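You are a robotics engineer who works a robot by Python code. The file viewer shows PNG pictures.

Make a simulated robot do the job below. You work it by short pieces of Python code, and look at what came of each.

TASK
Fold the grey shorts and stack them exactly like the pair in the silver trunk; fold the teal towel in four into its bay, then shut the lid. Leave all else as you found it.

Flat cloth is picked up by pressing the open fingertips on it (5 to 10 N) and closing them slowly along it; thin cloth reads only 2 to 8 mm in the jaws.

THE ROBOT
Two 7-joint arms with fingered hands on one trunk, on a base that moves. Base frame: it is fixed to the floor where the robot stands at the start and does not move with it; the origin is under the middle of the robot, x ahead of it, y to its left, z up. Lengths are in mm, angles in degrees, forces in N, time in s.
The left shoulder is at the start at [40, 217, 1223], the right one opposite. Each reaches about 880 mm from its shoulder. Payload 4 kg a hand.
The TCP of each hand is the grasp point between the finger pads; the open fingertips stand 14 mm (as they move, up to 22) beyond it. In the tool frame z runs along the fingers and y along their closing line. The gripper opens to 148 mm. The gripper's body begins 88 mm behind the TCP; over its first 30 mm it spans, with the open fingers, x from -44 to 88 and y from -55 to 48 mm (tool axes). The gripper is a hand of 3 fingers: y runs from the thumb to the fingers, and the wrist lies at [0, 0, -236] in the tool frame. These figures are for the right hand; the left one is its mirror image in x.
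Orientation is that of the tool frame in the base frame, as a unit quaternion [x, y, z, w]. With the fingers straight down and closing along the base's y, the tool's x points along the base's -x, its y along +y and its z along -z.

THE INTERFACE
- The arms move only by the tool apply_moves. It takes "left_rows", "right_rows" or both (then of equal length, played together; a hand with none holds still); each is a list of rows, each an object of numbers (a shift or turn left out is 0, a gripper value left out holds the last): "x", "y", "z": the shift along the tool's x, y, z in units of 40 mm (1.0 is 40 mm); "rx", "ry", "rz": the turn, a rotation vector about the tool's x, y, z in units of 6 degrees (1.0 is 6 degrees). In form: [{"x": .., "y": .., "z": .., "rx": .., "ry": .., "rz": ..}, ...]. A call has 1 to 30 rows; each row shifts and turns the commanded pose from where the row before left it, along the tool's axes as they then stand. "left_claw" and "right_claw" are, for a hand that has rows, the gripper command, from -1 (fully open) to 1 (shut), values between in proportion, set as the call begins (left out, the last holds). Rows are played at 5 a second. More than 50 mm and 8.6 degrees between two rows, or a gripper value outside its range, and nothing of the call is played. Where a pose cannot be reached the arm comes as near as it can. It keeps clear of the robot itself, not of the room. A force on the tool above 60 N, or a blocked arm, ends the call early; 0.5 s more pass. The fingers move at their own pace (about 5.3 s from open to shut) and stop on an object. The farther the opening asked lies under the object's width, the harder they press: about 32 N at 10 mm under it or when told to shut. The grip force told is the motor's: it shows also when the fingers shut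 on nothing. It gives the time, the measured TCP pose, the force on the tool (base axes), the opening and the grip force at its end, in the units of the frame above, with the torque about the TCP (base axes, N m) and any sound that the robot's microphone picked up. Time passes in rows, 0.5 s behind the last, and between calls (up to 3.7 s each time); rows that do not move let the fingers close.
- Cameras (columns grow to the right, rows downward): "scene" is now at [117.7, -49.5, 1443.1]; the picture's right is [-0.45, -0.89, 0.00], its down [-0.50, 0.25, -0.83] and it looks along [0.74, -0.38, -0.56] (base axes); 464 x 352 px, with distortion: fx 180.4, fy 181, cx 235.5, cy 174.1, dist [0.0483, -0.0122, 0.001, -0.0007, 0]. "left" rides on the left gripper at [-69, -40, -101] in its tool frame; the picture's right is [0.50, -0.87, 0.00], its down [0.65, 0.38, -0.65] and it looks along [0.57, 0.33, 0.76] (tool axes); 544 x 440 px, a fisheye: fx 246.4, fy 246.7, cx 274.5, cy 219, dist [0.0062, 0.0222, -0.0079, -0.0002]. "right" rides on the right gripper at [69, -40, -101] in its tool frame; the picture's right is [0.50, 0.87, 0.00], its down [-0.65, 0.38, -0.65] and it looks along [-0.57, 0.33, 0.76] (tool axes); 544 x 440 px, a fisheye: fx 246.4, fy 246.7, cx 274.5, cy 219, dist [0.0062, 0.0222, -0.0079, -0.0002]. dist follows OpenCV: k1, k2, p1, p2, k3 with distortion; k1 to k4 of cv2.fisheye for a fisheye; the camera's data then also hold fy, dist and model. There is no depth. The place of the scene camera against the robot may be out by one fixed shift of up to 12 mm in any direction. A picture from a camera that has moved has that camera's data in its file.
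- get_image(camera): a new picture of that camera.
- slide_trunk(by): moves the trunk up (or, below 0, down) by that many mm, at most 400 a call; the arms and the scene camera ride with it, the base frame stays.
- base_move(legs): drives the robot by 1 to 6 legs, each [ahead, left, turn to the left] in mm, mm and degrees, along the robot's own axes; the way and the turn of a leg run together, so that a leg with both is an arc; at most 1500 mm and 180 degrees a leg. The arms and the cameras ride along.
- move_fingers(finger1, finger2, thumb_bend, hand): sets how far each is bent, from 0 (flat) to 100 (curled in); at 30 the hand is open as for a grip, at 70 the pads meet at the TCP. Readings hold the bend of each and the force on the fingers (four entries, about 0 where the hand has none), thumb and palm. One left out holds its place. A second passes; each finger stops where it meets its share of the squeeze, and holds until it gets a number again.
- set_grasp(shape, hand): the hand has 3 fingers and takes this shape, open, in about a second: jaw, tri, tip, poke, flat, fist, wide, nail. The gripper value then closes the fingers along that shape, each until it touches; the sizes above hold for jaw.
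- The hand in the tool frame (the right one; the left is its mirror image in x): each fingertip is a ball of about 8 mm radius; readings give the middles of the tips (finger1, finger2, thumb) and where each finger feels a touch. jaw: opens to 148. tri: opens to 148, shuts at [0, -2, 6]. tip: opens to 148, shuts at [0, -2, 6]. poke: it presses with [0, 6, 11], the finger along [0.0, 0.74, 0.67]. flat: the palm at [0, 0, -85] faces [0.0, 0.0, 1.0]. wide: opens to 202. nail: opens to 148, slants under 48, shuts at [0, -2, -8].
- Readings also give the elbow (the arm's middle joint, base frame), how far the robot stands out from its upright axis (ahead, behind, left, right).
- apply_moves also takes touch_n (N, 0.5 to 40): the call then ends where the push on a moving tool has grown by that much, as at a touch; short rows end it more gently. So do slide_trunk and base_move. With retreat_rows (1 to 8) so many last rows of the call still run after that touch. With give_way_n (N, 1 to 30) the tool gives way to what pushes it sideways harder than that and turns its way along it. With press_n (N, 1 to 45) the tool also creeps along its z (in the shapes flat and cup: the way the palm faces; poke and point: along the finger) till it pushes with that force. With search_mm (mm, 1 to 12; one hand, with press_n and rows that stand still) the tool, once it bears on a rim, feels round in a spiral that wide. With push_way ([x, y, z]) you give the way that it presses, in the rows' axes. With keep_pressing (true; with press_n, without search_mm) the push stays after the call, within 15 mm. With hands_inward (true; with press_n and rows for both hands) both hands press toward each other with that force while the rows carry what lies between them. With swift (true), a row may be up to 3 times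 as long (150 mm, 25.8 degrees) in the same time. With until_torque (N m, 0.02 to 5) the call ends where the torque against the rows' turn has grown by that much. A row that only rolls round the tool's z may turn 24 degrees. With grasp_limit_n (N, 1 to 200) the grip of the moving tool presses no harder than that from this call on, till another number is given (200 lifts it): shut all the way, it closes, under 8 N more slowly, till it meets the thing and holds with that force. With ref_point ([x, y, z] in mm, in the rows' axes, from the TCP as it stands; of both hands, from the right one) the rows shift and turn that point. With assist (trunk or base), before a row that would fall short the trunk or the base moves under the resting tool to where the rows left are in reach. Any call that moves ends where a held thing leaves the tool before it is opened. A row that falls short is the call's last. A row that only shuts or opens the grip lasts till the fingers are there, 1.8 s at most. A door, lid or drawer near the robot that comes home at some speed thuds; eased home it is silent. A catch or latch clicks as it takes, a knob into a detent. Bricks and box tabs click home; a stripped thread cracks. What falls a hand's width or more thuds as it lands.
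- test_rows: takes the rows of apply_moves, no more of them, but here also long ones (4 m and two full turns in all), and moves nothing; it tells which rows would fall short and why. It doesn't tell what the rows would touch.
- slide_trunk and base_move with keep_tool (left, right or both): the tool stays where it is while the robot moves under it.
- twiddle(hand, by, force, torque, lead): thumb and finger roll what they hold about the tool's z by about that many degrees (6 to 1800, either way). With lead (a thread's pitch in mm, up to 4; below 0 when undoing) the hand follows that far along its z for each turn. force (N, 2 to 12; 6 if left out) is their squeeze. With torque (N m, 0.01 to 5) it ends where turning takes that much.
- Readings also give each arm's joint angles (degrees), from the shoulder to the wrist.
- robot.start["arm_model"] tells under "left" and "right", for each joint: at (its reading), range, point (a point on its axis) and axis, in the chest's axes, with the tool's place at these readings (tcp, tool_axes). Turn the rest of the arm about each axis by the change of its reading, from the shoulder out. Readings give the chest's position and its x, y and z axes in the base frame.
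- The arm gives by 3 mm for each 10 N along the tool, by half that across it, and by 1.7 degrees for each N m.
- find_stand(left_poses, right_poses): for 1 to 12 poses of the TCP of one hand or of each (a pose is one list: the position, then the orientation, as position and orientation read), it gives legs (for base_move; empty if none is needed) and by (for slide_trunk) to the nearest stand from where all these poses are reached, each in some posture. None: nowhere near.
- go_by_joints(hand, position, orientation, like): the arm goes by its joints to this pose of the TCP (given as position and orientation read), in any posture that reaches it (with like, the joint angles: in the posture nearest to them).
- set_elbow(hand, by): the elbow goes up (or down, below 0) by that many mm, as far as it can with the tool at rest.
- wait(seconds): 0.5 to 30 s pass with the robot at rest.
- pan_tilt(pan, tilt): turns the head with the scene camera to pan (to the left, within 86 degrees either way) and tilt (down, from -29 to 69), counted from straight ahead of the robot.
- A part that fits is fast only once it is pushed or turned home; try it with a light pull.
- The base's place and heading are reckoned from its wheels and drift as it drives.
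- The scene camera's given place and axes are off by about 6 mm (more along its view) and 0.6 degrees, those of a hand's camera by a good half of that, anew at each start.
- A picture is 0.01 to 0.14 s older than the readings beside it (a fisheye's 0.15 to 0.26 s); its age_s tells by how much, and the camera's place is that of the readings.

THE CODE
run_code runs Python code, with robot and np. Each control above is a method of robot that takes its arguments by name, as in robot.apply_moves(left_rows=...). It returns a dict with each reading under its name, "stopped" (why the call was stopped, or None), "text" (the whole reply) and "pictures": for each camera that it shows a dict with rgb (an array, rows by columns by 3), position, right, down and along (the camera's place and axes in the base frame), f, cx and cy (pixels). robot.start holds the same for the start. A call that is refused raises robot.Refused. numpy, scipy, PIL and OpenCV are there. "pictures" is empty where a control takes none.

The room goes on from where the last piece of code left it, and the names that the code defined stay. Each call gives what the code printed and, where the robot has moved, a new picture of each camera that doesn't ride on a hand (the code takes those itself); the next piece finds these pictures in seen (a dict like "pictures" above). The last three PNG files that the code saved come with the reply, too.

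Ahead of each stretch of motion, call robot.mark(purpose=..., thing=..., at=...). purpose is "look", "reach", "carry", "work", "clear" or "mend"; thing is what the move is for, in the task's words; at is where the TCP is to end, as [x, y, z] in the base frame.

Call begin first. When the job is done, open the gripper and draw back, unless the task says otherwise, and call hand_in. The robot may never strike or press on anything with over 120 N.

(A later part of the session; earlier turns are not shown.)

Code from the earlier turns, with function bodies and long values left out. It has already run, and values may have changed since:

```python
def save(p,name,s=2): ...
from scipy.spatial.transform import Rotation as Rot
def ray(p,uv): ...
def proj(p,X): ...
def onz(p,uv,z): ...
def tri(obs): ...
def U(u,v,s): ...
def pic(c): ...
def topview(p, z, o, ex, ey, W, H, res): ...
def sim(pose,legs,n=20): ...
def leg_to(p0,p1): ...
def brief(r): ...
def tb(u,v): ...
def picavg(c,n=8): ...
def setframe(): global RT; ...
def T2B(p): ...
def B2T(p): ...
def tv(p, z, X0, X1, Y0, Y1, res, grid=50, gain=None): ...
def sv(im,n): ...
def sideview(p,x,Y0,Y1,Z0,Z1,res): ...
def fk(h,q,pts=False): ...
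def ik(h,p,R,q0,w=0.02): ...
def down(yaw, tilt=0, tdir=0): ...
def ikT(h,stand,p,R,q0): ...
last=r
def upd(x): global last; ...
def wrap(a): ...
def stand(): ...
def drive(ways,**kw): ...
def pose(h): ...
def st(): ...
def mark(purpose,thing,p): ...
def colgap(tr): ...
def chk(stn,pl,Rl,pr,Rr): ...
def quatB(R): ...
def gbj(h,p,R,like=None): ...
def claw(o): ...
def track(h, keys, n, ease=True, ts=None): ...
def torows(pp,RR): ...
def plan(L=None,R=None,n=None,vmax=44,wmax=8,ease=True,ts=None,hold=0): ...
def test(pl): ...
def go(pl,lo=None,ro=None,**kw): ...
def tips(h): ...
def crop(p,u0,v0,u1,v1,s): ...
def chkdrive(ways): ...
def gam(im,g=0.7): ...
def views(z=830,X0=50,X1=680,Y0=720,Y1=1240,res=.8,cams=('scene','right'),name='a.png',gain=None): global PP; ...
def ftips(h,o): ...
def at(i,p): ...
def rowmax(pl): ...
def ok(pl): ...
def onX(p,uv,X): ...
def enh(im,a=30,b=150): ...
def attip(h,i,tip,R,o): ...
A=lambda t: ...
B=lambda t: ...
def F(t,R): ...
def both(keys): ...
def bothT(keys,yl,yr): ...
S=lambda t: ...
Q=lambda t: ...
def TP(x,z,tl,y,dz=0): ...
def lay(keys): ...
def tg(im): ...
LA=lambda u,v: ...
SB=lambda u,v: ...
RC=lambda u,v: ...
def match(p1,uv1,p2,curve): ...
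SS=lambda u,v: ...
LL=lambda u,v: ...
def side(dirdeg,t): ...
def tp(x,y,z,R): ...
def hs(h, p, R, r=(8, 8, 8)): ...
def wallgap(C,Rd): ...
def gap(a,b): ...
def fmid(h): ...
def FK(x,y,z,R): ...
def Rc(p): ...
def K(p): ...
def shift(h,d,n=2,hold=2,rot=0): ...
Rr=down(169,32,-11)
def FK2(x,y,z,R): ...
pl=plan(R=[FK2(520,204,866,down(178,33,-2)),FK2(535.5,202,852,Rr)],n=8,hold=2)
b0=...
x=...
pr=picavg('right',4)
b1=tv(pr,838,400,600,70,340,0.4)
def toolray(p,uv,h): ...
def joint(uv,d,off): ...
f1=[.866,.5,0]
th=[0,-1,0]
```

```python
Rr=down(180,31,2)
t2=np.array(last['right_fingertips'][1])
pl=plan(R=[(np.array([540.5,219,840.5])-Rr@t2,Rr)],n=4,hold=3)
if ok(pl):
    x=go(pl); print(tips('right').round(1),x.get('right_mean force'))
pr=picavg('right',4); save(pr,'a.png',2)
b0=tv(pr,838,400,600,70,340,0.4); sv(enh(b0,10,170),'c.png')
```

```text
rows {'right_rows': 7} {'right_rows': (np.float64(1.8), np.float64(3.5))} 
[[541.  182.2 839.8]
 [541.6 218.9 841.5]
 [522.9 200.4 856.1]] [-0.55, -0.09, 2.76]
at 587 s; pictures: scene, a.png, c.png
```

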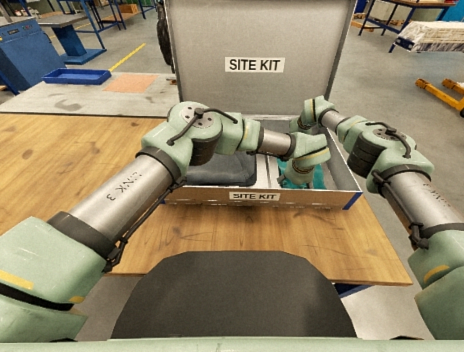

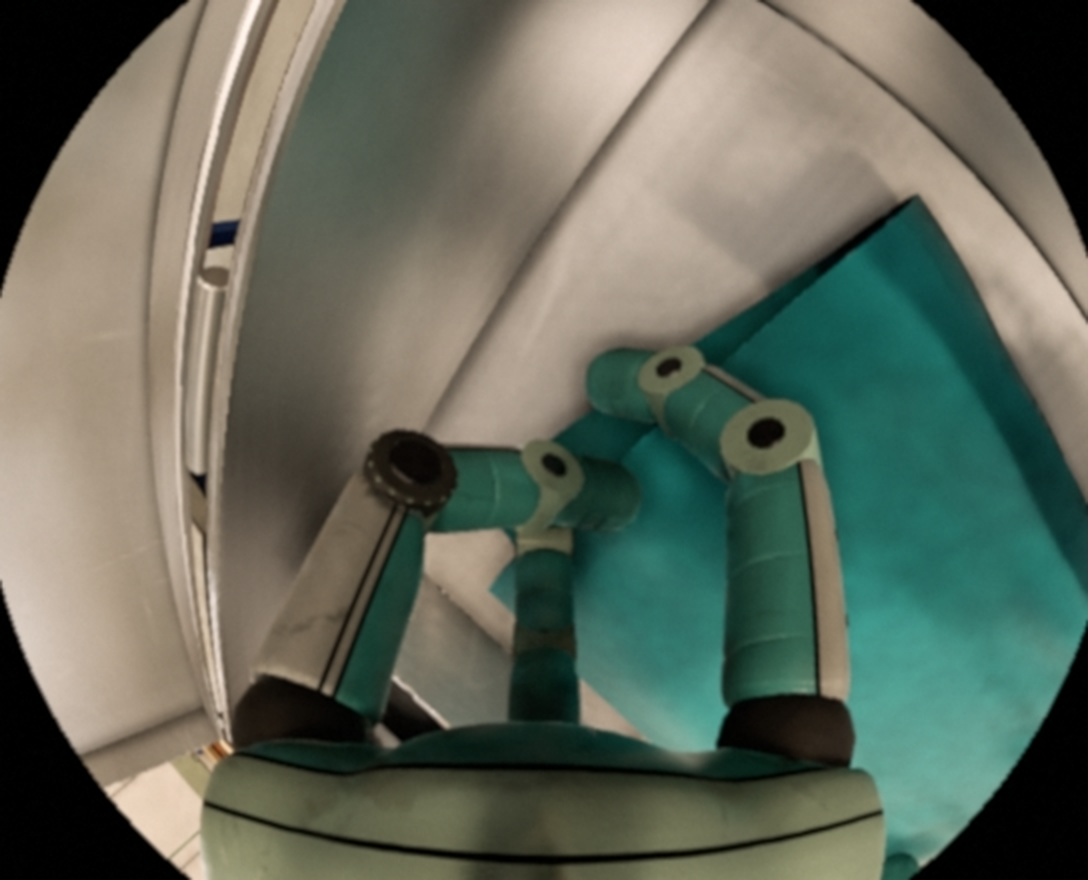

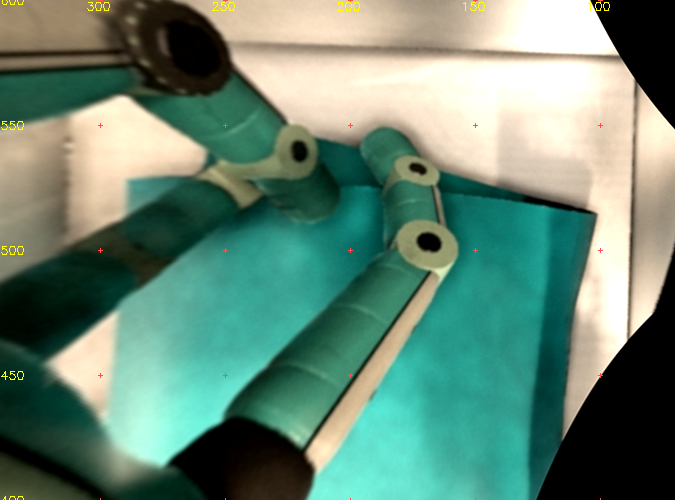

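```python
x=go({'right_rows':shift('right',(1.5,17,-0.5),5,2)}); st(); print(tips('right').round(1),x.get('right_mean force'))
pr=picavg('right',4); save(pr,'a.png',2)
b1=tv(pr,838,400,600,70,340,0.4); sv(np.hstack([enh(b0,10,170),enh(b1,10,170)]),'c.png')
```

```text
t 589.1 stand [-243.8  460.3    0.5] chest z 1162.6 sound None
left [287.5 244.3 856.8] z [0.38, -0.15, -0.91] yaw 160 F [ 1.4 -0.3  8.7] open 52.2 grip 0.2 q [92.0, -18.0, -111.0, 68.0, -125.0, 72.0, 54.0]
right [549.3 217.  850.4] z [0.51, 0.01, -0.86] yaw 180 F [ 0.8 -0.9  3. ] open 16.2 grip 0.0 q [80.0, 16.0, -91.0, 30.0, -116.0, 58.0, 3.0]
[[544.1 199.2 840.2]
 [543.2 234.6 840.2]
 [524.1 216.5 856. ]] [-0.56, 1.24, 2.66]
at 589 s; pictures: scene, a.png, c.png
```

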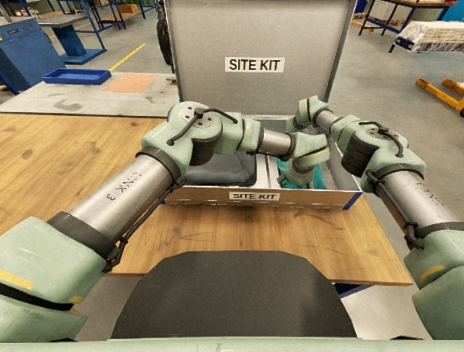

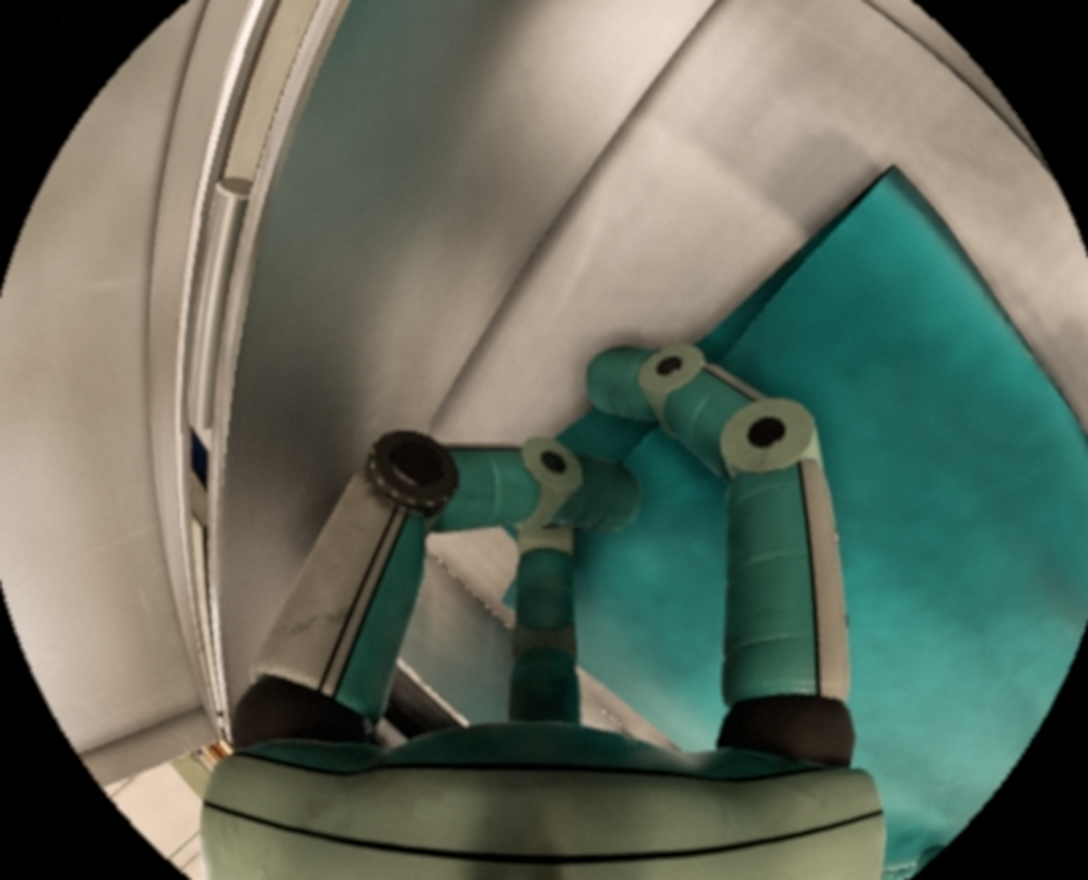

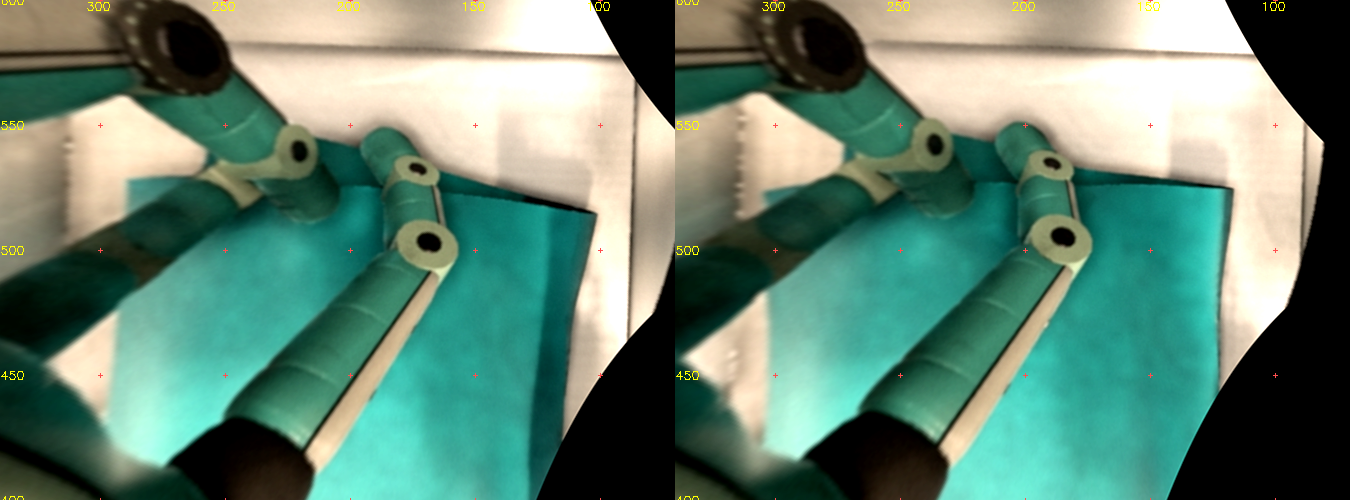

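```python
def rb(b): return float(np.interp(b,[30,31,42,56,63,66,70],[82,80.3,60.5,33,21,15.5,8]))
def pairpose(M,Sx,Sz,rM,rS,tilt):
    # pose with finger2 tip at M, finger1 tip at X=Sx,z=Sz (Y follows), given tilt
    m=np.array([-.866*rM,.5*rM,6.2]); s=np.array([.866*rS,.5*rS,6.2])
    from scipy.optimize import least_squares
    def f(v):
        R=down(v[0],tilt,v[1]); S=np.array(M)+R@(s-m); return [S[0]-Sx,S[2]-Sz]
    v=least_squares(f,[155,-25]).x; R=down(v[0],tilt,v[1]); p=np.array(M)-R@m
    return p,R,v,p+R@s
sL=hs('left',*pose('left'),(34,)*3)
for Z in (1162,1110):
 for tilt in (35,38,41):
  for rM,yM in ((40,235),(58,244),(76,253)):
    p,R,v,S=pairpose((542,yM,841.5),517,846.5,rM,30,tilt)
    q,e=ikT('right',(*stand()[:3],Z),p,R,last['right_joint angles'])[:2]
    d=R@[-.866,.5,0]
    print(Z,tilt,rM,v.round(),'TCP',p.round(),'S',S.round(),'Mdir',d.round(2),q.round(),round(e,1),'knuckle',(p+R@[0,-32,-43]).round(),round(gap(hs('right',p,R),sL)))
```

```text
1162 35 40 [152. -31.] TCP [537. 199. 859.] S [517. 180. 846.] Mdir [ 0.   0.9 -0.3] [  82.   13. -101.   34. -135.   69.   43.] 0.0 knuckle [540. 200. 913.] 65
1162 35 58 [152. -24.] TCP [536. 189. 861.] S [517. 171. 846.] Mdir [ 0.   1.  -0.2] [  82.   18.  -97.   41. -136.   67.   46.] 0.0 knuckle [537. 187. 915.] 70
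1162 35 76 [152. -20.] TCP [536. 180. 862.] S [517. 162. 846.] Mdir [ 0.   1.  -0.2] [  81.   21.  -95.   44. -136.   65.   46.] 0.0 knuckle [536. 175. 916.] 77
1162 38 40 [153. -30.] TCP [537. 199. 860.] S [517. 180. 846.] Mdir [ 0.1  0.9 -0.3] [  82.   15. -100.   41. -141.   69.   49.] 0.0 knuckle [536. 201. 913.] 52
1162 38 58 [152. -24.] TCP [536. 190. 862.] S [517. 171. 847.] Mdir [ 0.1  1.  -0.3] [  81.   20.  -96.   47. -143.   67.   51.] 0.0 knuckle [533. 188. 915.] 57
1162 38 76 [152. -19.] TCP [535. 180. 863.] S [517. 162. 847.] Mdir [ 0.   1.  -0.2] [  80.   23.  -93.   49. -142.   65.   51.] 0.0 knuckle [532. 176. 916.] 66
1162 41 40 [153. -30.] TCP [536. 200. 860.] S [517. 180. 846.] Mdir [ 0.1  0.9 -0.3] [  81.   17.  -99.   46. -148.   70.   54.] 0.0 knuckle [533. 203. 914.] 40
1162 41 58 [152. -23.] TCP [535. 190. 862.] S [517. 171. 846.] Mdir [ 0.1  1.  -0.3] [  80.   22.  -94.   51. -149.   67.   56.] 0.0 knuckle [530. 189. 916.] 45
1162 41 76 [152. -19.] TCP [534. 180. 864.] S [517. 162. 846.] Mdir [ 0.1  1.  -0.2] [  79.   25.  -91.   54. -149.   65.   55.] 0.0 knuckle [528. 177. 917.] 54
1110 35 40 [152. -31.] TCP [537. 199. 859.] S [517. 180. 846.] Mdir [ 0.   0.9 -0.3] [  88.   15. -101.   40. -135.   74.   41.] 0.0 knuckle [540. 200. 913.] 65
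1110 35 58 [152. -24.] TCP [536. 189. 861.] S [517. 171. 846.] Mdir [ 0.   1.  -0.2] [  87.   20.  -98.   46. -135.   72.   44.] 0.0 knuckle [537. 187. 915.] 70
1110 35 76 [152. -20.] TCP [536. 180. 862.] S [517. 162. 846.] Mdir [ 0.   1.  -0.2] [  87.   23.  -96.   48. -135.   70.   44.] 0.0 knuckle [536. 175. 916.] 77
1110 38 40 [153. -30.] TCP [537. 199. 860.] S [517. 180. 846.] Mdir [ 0.1  0.9 -0.3] [  87.   17. -101.   46. -140.   74.   47.] 0.0 knuckle [536. 201. 913.] 52
1110 38 58 [152. -24.] TCP [536. 190. 862.] S [517. 171. 847.] Mdir [ 0.1  1.  -0.3] [  86.   22.  -97.   51. -141.   72.   49.] 0.0 knuckle [533. 188. 915.] 57
1110 38 76 [152. -19.] TCP [535. 180. 863.] S [517. 162. 847.] Mdir [ 0.   1.  -0.2] [  86.   25.  -94.   53. -141.   70.   49.] 0.0 knuckle [532. 176. 916.] 66
1110 41 40 [153. -30.] TCP [536. 200. 860.] S [517. 180. 846.] Mdir [ 0.1  0.9 -0.3] [  87.   19. -100.   51. -146.   75.   52.] 0.0 knuckle [533. 203. 914.] 40
1110 41 58 [152. -23.] TCP [535. 190. 862.] S [517. 171. 846.] Mdir [ 0.1  1.  -0.3] [  85.   24.  -96.   56. -147.   72.   53.] 0.0 knuckle [530. 189. 916.] 45
1110 41 76 [152. -19.] TCP [534. 180. 864.] S [517. 162. 846.] Mdir [ 0.1  1.  -0.2] [  84.   27.  -93.   58. -147.   70.   53.] 0.0 knuckle [528. 177. 917.] 54
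at 589 s; pictures: none, as the robot has not moved
```

```python
p1,R1,v,S=pairpose((542.5,235,841.5),514,846.5,40,30,36); print(v,p1,S)
mark('reach','teal towel: pin the top layer and the lower corner',p1)
pl=plan(R=[(pose('right')[0]+[0,0,11],None),(p1+[0,0,9],R1)],n=7)
if ok(pl):
    x=go(pl)
    x=upd(robot.move_fingers(finger1=58,finger2=52,hand='right')); st(); print(last['right_bend'],last['right_fingertips'],tips('right').round(1))
    pr=picavg('right',4); save(pr,'a.png',2)
    b0=tv(pr,836,400,600,70,350,0.4); sv(enh(b0,10,170),'c.png')
```

```text
[148.8 -34.6] [535.2 199.5 859.4] [514.  181.5 846.5]
rows {'right_rows': 7} {'right_rows': (np.float64(11.6), np.float64(6.3))} 
!! stopped stopped in row 3 (right hand): the held thing left the tool; the commanded pose is now the measured one None
t 591.9 stand [-243.8  460.3    0.5] chest z 1162.6 sound None
left [287.8 244.2 858.3] z [0.38, -0.15, -0.91] yaw 160 F [ 0.  -0.5  4.5] open 52.2 grip 0.0 q [92.0, -18.0, -111.0, 68.0, -124.0, 72.0, 53.0]
right [547.2 215.1 866. ] z [0.53, -0.1, -0.84] yaw 170 F [ 1.2 -0.3  0.5] open 23.8 grip 0.1 q [83.0, 17.0, -96.0, 38.0, -125.0, 62.0, 23.0]
[57.0, 52.0, 94.0] [[27.7, 15.9, 6.2], [-36.2, 21.2, 5.8], [-0.1, 19.2, -20.1]] [[532.4 189.5 852.5]
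 [539.  253.2 849.5]
 [520.7 220.  872.7]]
at 592 s; pictures: scene, a.png, c.png
```

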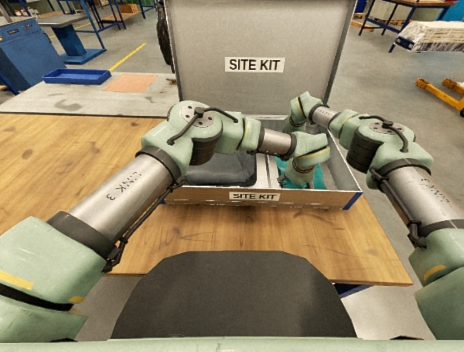

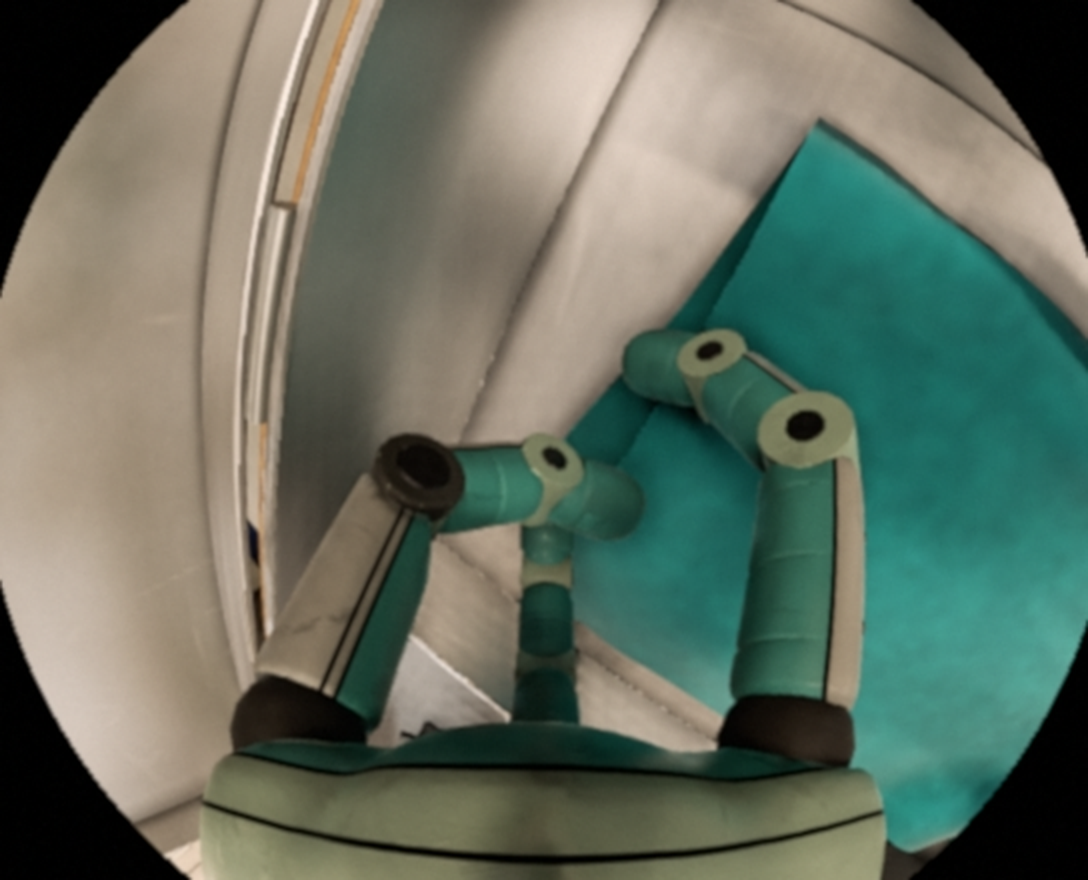

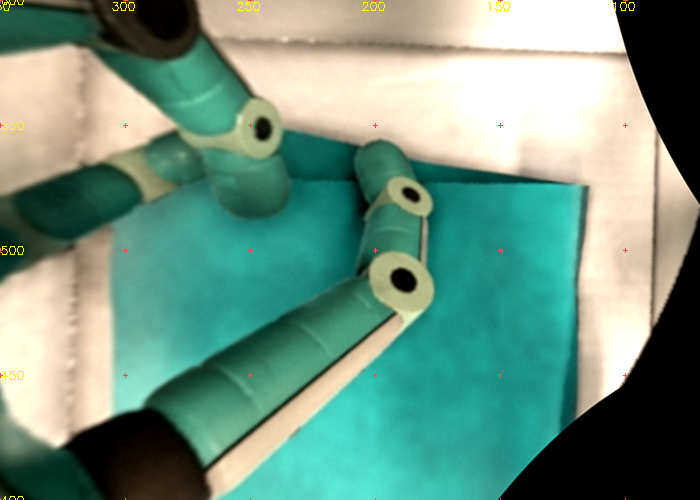

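```python
p1,R1,v,S=pairpose((542,236,841.5),514,847,42,32,36); print(v,p1,S)
pl=plan(R=[(p1+[0,0,8],R1),(p1,R1)],n=7,hold=3,ts=[.7,1])
if ok(pl):
    x=go(pl); st(); print(tips('right').round(1),x.get('right_mean force'),np.array(x['right_wrist_torque'])@RT)
    pr=picavg('right',4); save(pr,'a.png',2)
    b0=tv(pr,836,400,600,70,350,0.4); sv(enh(b0,10,170),'c.png')
```

```text
[151.2 -32.7] [536.  198.4 860.3] [514.  178.4 847. ]
rows {'right_rows': 10} {'right_rows': (np.float64(6.0), np.float64(5.1))} 
t 594.2 stand [-243.8  460.3    0.5] chest z 1162.6 sound None
left [287.5 244.3 858.4] z [0.38, -0.15, -0.91] yaw 160 F [-0.   0.1  3.6] open 51.3 grip 0.1 q [92.0, -18.0, -111.0, 68.0, -124.0, 72.0, 53.0]
right [535.9 198.6 861. ] z [0.49, -0.32, -0.81] yaw 152 F [ 1.1 -0.   1.5] open 26.1 grip 0.1 q [84.0, 13.0, -103.0, 38.0, -137.0, 70.0, 47.0]
[[515.2 179.6 849.3]
 [541.5 236.3 842.4]
 [509.3 214.  868.6]] [-1.04, 0.27, 1.55] [-0.   0.2 -0.1]
at 594 s; pictures: scene, a.png, c.png
```

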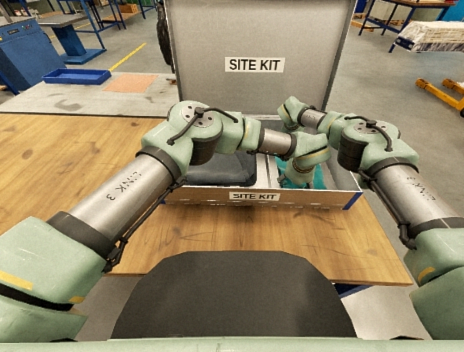

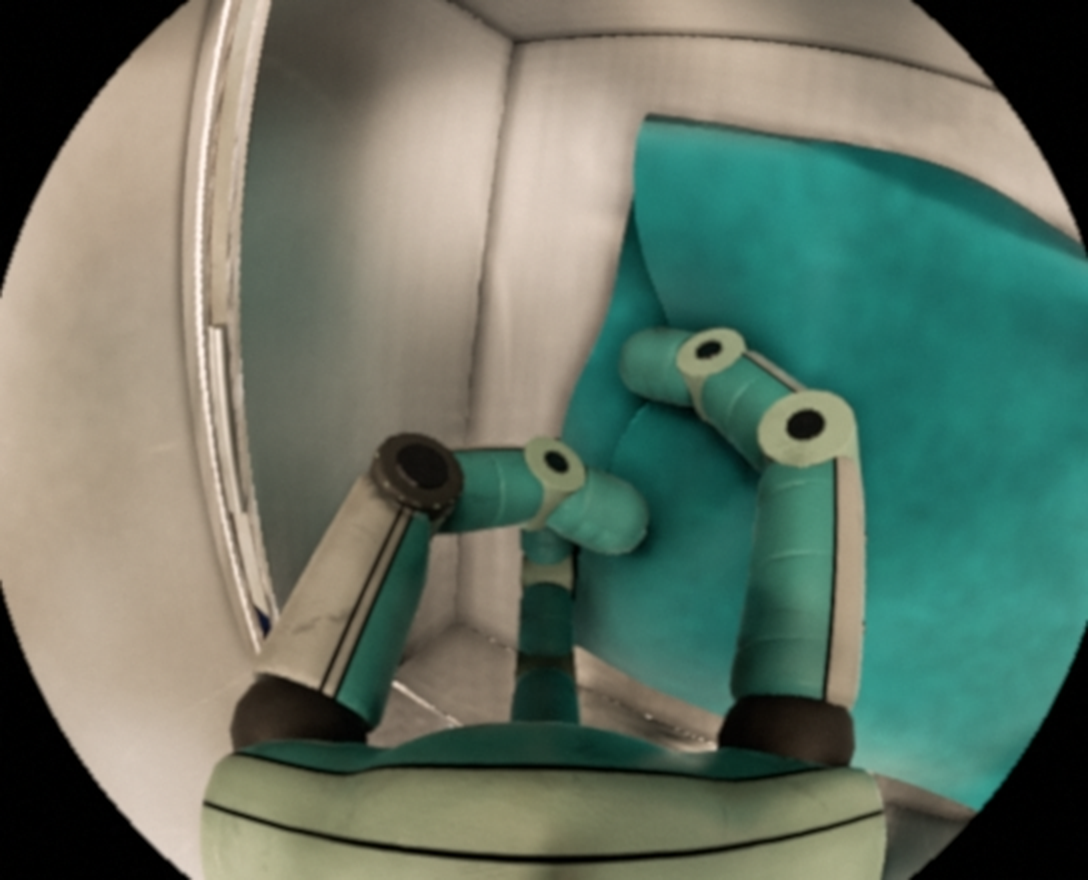

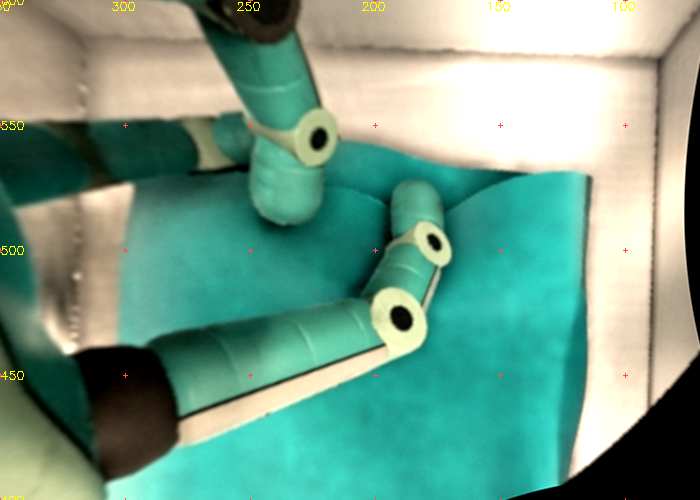

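```python
mark('mend','teal towel: set the pinning fingertip on the top layer',p1)
x=go({'right_rows':shift('right',(2,0,16),3,1)}); st(); print(tips('right').round(1))
pr=picavg('right',4); save(pr,'a.png',2)
b0=tv(pr,836,400,600,70,350,0.4); sv(enh(b0,10,170),'c.png')
```

```text
t 595.6 stand [-243.8  460.3    0.5] chest z 1162.6 sound None
left [287.7 244.3 858. ] z [0.38, -0.15, -0.91] yaw 160 F [-0.1 -0.   3.1] open 53.4 grip 0.1 q [92.0, -18.0, -111.0, 68.0, -124.0, 72.0, 53.0]
right [537.3 198.5 876.4] z [0.49, -0.32, -0.81] yaw 152 F [1.3 0.  0.5] open 25.5 grip 0.1 q [85.0, 14.0, -103.0, 39.0, -136.0, 72.0, 46.0]
[[515.1 178.6 864.1]
 [542.9 236.1 857.8]
 [510.7 213.9 884. ]]
at 596 s; pictures: scene, a.png, c.png
```

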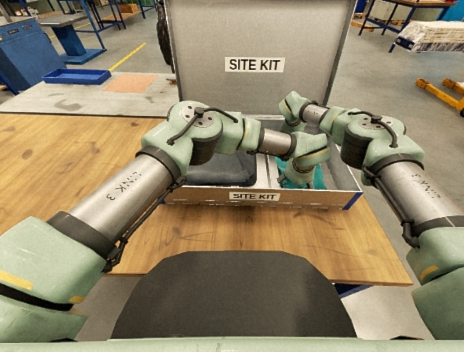

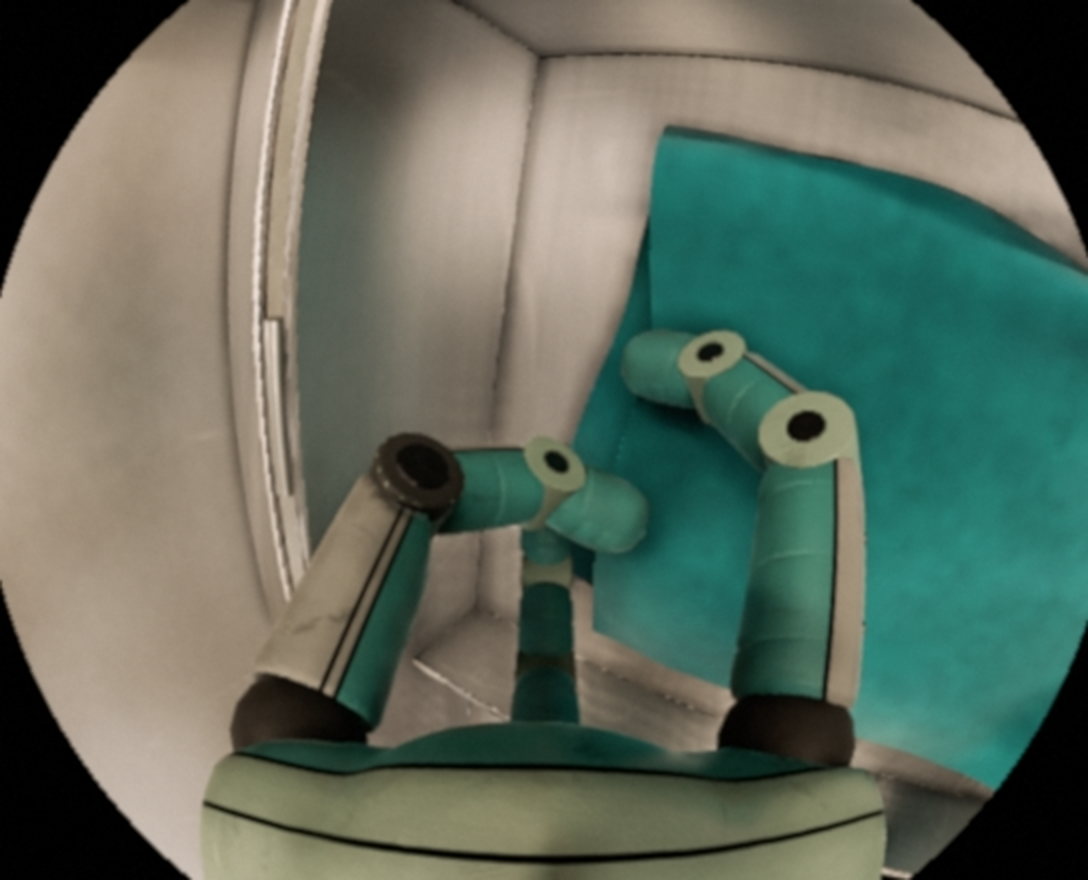

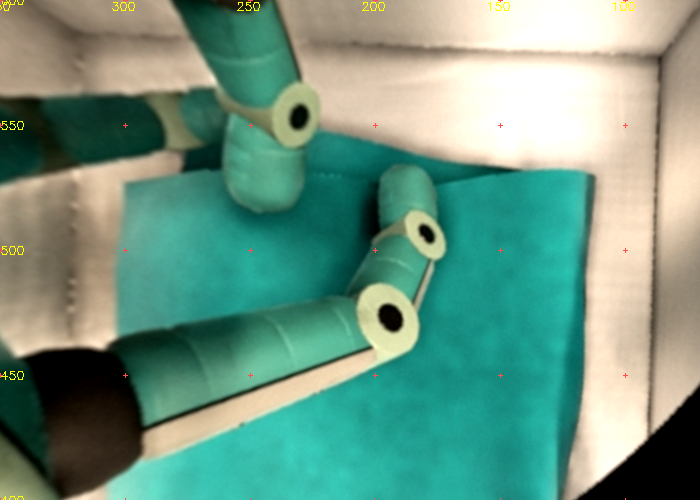

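```python
p1,R1,v,S=pairpose((541,236,840.5),509,846,42,32,36); print(v,p1,S)
pl=plan(R=[(p1+[0,0,14],R1),(p1,R1)],n=6,hold=3,ts=[.35,1])
if ok(pl):
    x=go(pl); st(); print(tips('right').round(1),x.get('right_mean force'),np.array(x['right_wrist_torque'])@RT)
    pr=picavg('right',4); save(pr,'a.png',2)
    b0=tv(pr,836,400,600,70,350,0.4); sv(enh(b0,10,170),'c.png')
```

```text
[147.1 -36.8] [532.4 198.9 859.3] [509.  180.5 846. ]
rows {'right_rows': 9} {'right_rows': (np.float64(4.4), np.float64(2.0))} 
t 597.9 stand [-243.8  460.3    0.5] chest z 1163.1 sound None
left [287.6 244.3 858.2] z [0.38, -0.15, -0.91] yaw 160 F [ 0.1 -0.5  3.2] open 53.1 grip 0.1 q [92.0, -18.0, -111.0, 68.0, -124.0, 72.0, 53.0]
right [533.1 198.8 860. ] z [0.47, -0.35, -0.81] yaw 148 F [ 0.9 -0.1  2.7] open 25.8 grip 0.1 q [85.0, 12.0, -108.0, 36.0, -133.0, 71.0, 51.0]
[[509.7 180.  847.4]
 [540.  235.1 840.7]
 [507.5 215.8 867.5]] [-0.98, 0.27, 2.4] [-0.   0.3 -0.1]
at 598 s; pictures: scene, a.png, c.png
```

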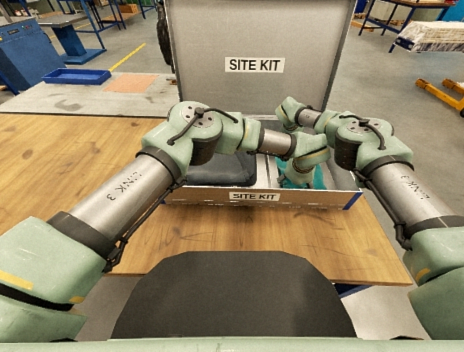

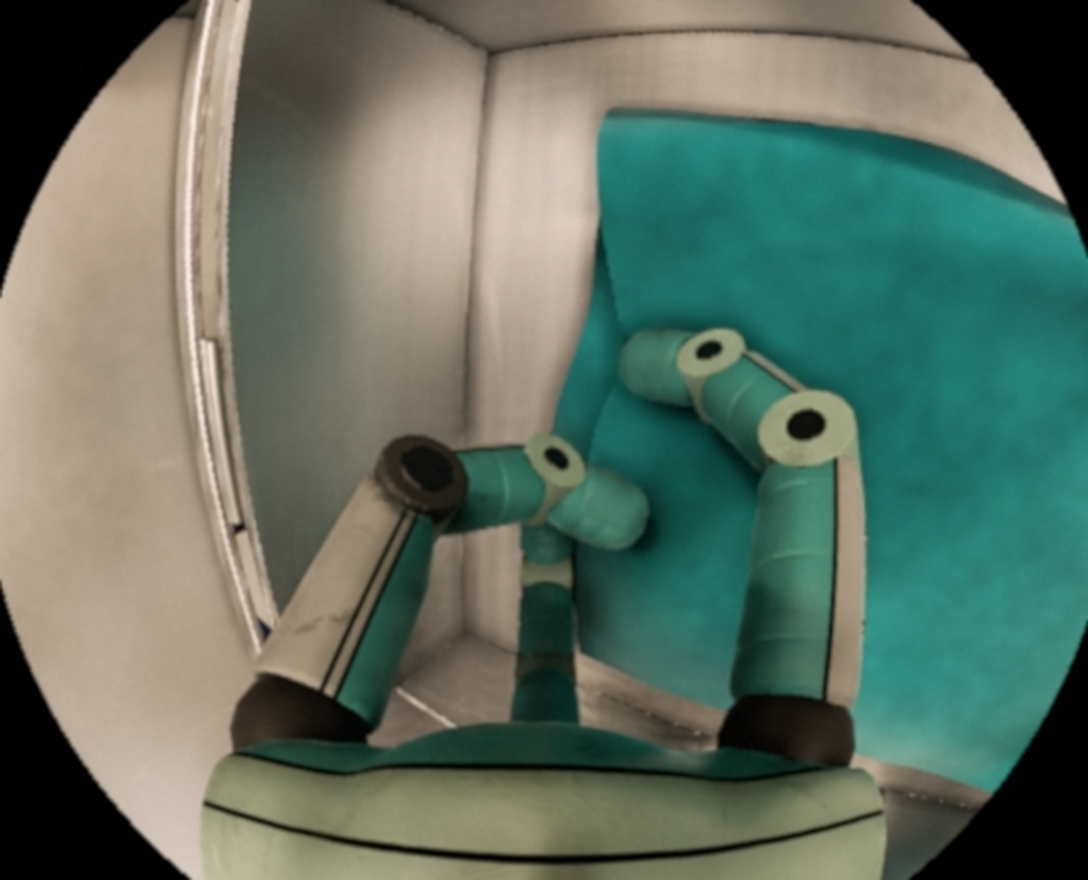

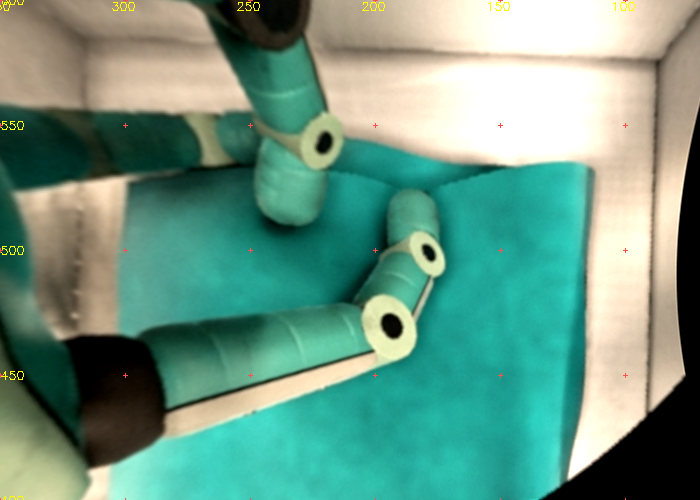

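```python
mark('work','teal towel: draw the lower layers square under the top one',p1+[0,-10,0])
x=go({'right_rows':shift('right',(0,0,-1.6),1,2)}); print(tips('right').round(1),x.get('right_mean force'))
x=upd(robot.move_fingers(finger2=43,hand='right')); st(); print(last['right_bend'],tips('right').round(1))
pr=picavg('right',4); save(pr,'a.png',2)
b1=tv(pr,836,400,600,70,350,0.4); sv(np.hstack([enh(b0,10,170),enh(b1,10,170)]),'c.png')
```

```text
[[509.9 180.3 846.5]
 [540.1 235.4 839.8]
 [508.1 215.6 866.1]] [-0.51, 0.24, 3.33]
t 600.5 stand [-243.7  460.4    0.5] chest z 1163.1 sound None
left [287.5 244.4 858.3] z [0.38, -0.15, -0.91] yaw 160 F [0.2 0.1 3.2] open 51.9 grip 0.0 q [92.0, -18.0, -111.0, 67.0, -124.0, 72.0, 53.0]
right [533.1 198.8 859.9] z [0.48, -0.35, -0.81] yaw 148 F [ 1.4 -0.7  5.2] open 24.1 grip 0.0 q [85.0, 12.0, -108.0, 36.0, -133.0, 70.0, 51.0]
[58.0, 46.0, 94.0] [[511.6 181.4 848.4]
 [543.9 245.8 838. ]
 [508.  215.2 866.9]]
at 601 s; pictures: scene, a.png, c.png
```

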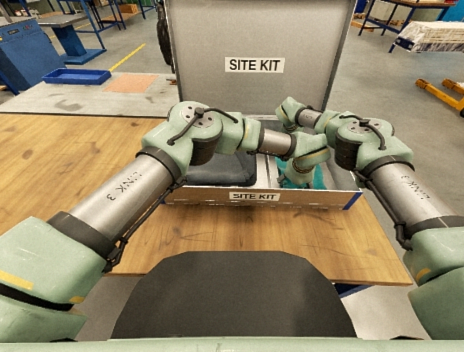

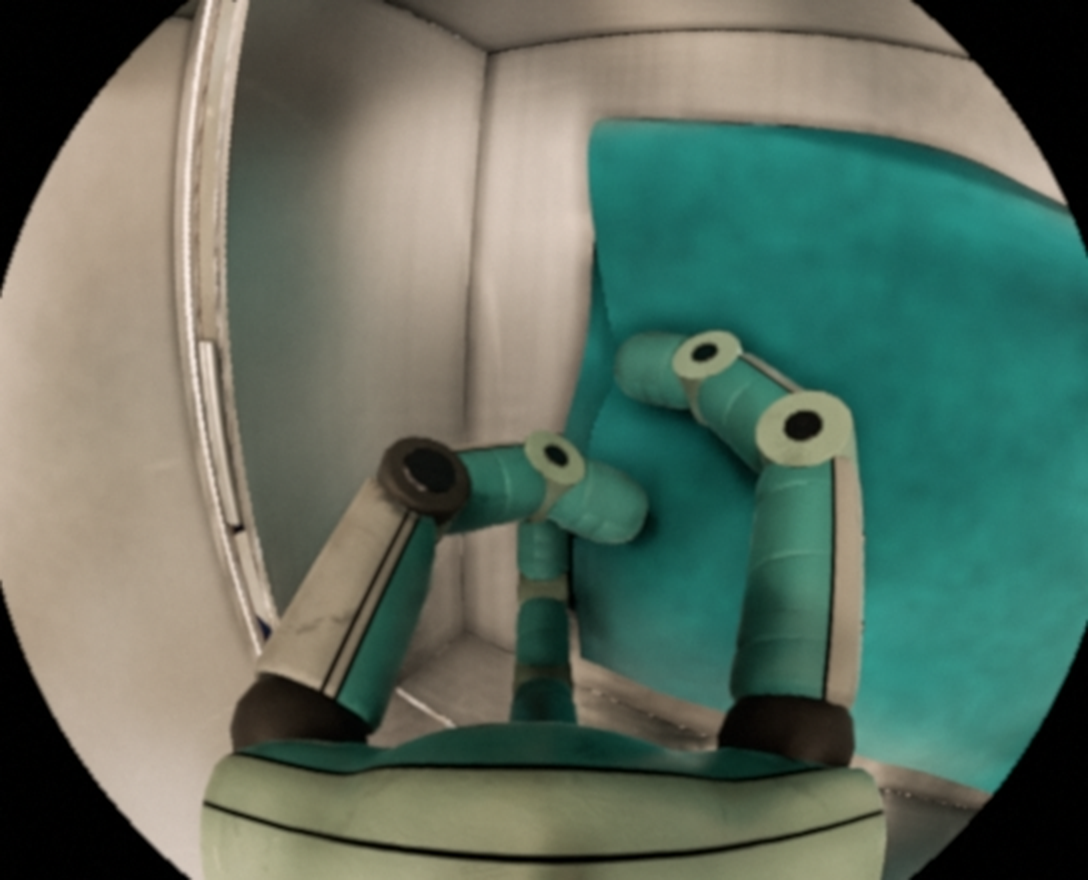

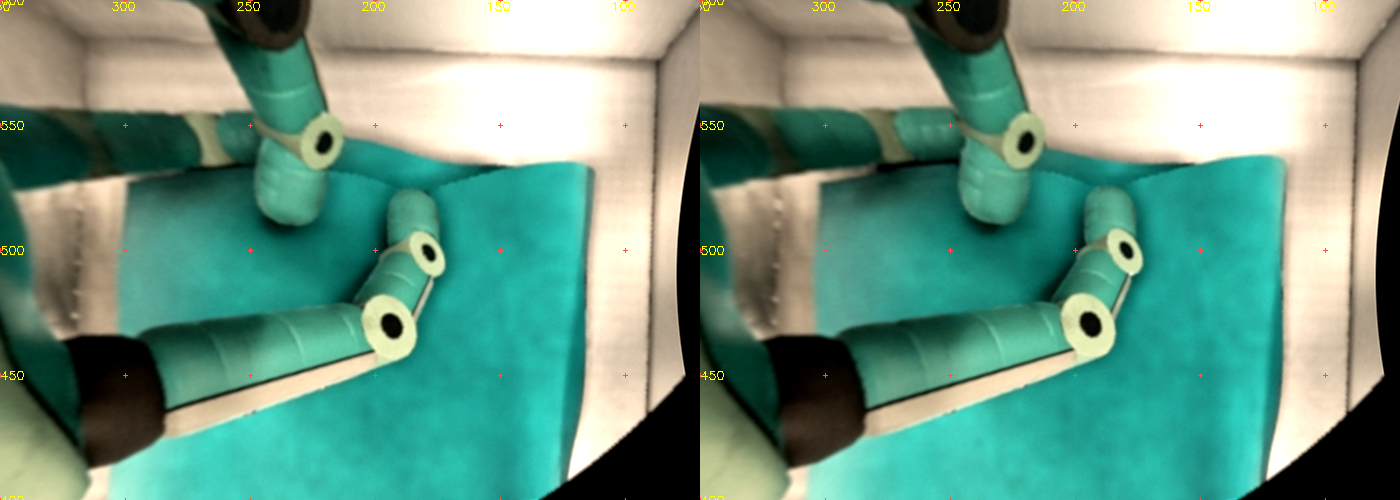

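```python
def relevel(M,Sx,Sz,tilt=36):
    ft=np.array(last['right_fingertips']); rS=np.hypot(*ft[0,:2]); rM=np.hypot(*ft[1,:2])
    p1,R1,v,S=pairpose(M,Sx,Sz,rM,rS,tilt); print('r',round(rM),round(rS),v.round(),S.round(1))
    pl=plan(R=[(p1,R1)],n=3,hold=1)
    if ok(pl): return go(pl)
x=relevel((542,239,839.8),510.5,846); print(tips('right').round(1),x['right_contact_force'])
x=upd(robot.move_fingers(finger2=34,hand='right')); st(); print(last['right_bend'],tips('right').round(1))
pr=picavg('right',4); save(pr,'a.png',2)
b0=b1; b1=tv(pr,836,400,600,70,350,0.4); sv(np.hstack([enh(b0,10,170),enh(b1,10,170)]),'c.png')
```

```text
r 53 29 [146. -33.] [510.5 174.6 846. ]
rows {'right_rows': 4} {'right_rows': (np.float64(3.2), np.float64(1.1))} 
[[511.5 178.1 846.7]
 [542.6 242.6 839.6]
 [505.7 209.4 866.9]] [-1.8, -0.7, 4.6]
t 603.3 stand [-243.8  460.3    0.5] chest z 1163.1 sound None
left [287.5 244.3 858.3] z [0.38, -0.15, -0.91] yaw 160 F [ 0.3 -0.2  3.3] open 52.5 grip 0.0 q [92.0, -18.0, -111.0, 67.0, -124.0, 72.0, 53.0]
right [531.2 191.3 861.4] z [0.49, -0.31, -0.81] yaw 145 F [ 0.3 -1.3  7.7] open 21.5 grip 0.0 q [85.0, 15.0, -107.0, 41.0, -134.0, 69.0, 55.0]
[59.0, 38.0, 93.0] [[509.8 175.9 848.1]
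 [546.5 252.7 837.4]
 [507.6 206.8 867.4]]
at 603 s; pictures: scene, a.png, c.png
```

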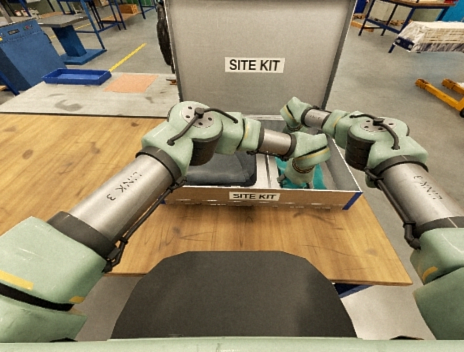

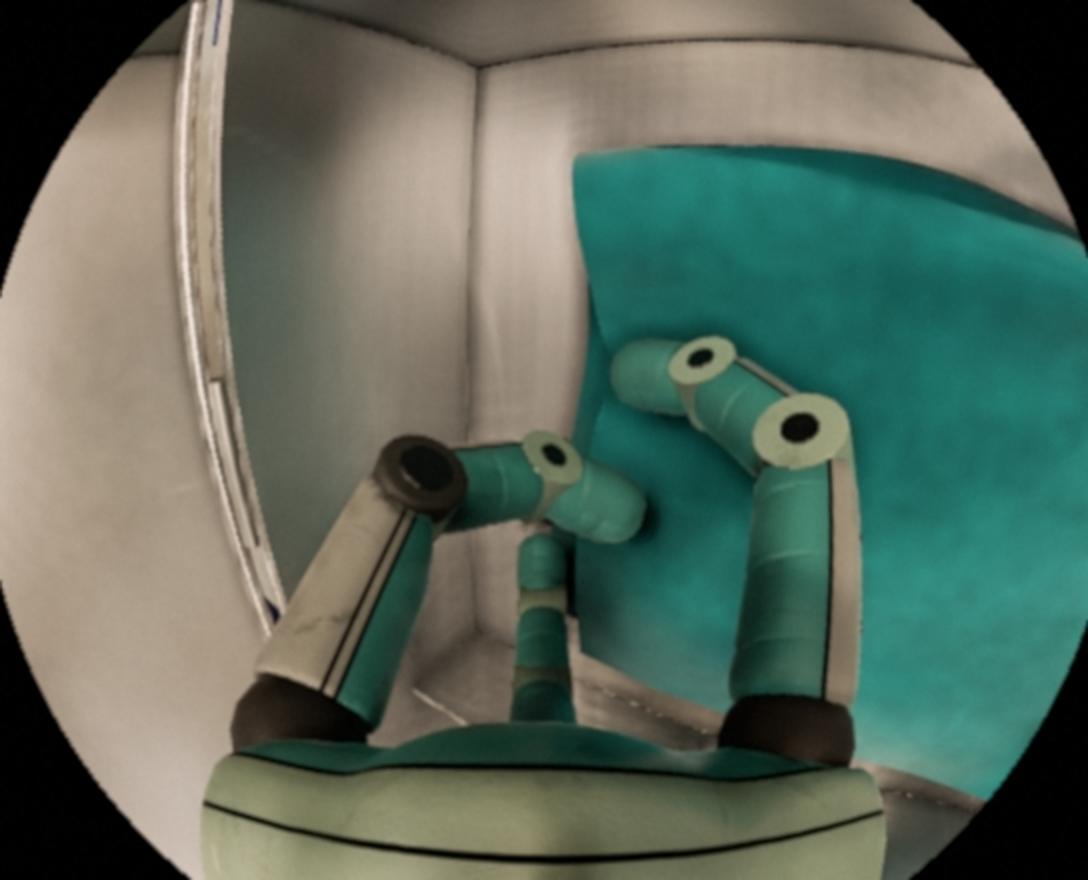

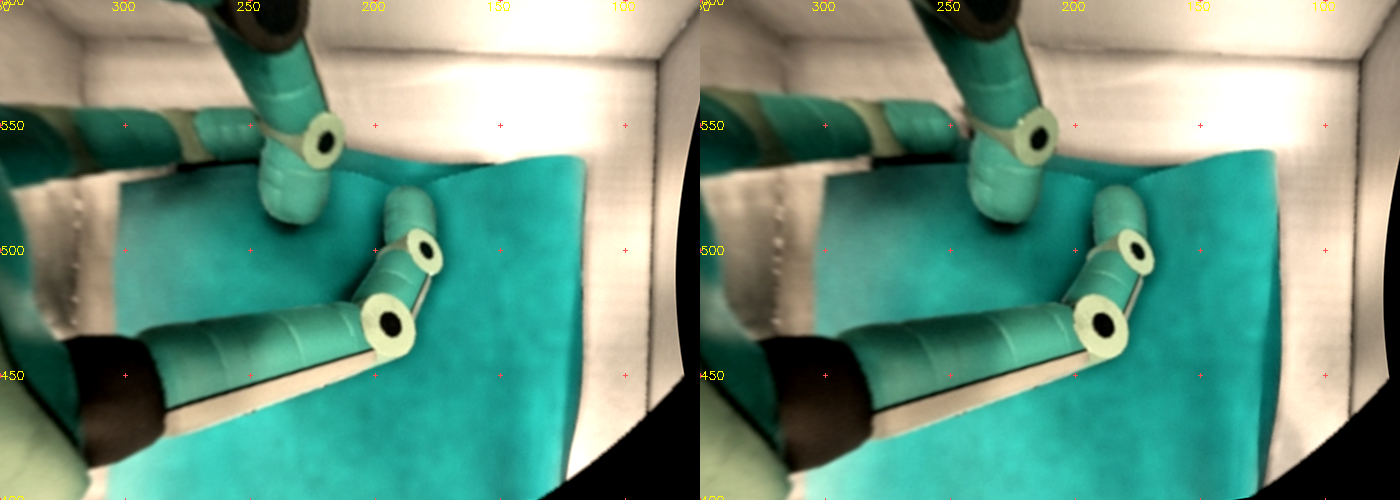

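```python
pr=picavg('right',12)
sv(enh(crop(pr,235,215,335,345,8),5,150),'a.png')
sv(enh(tv(pr,832,490,580,190,330,0.15,grid=10),5,150),'c.png')
```

```text
at 603 s; pictures: a.png, c.png
```

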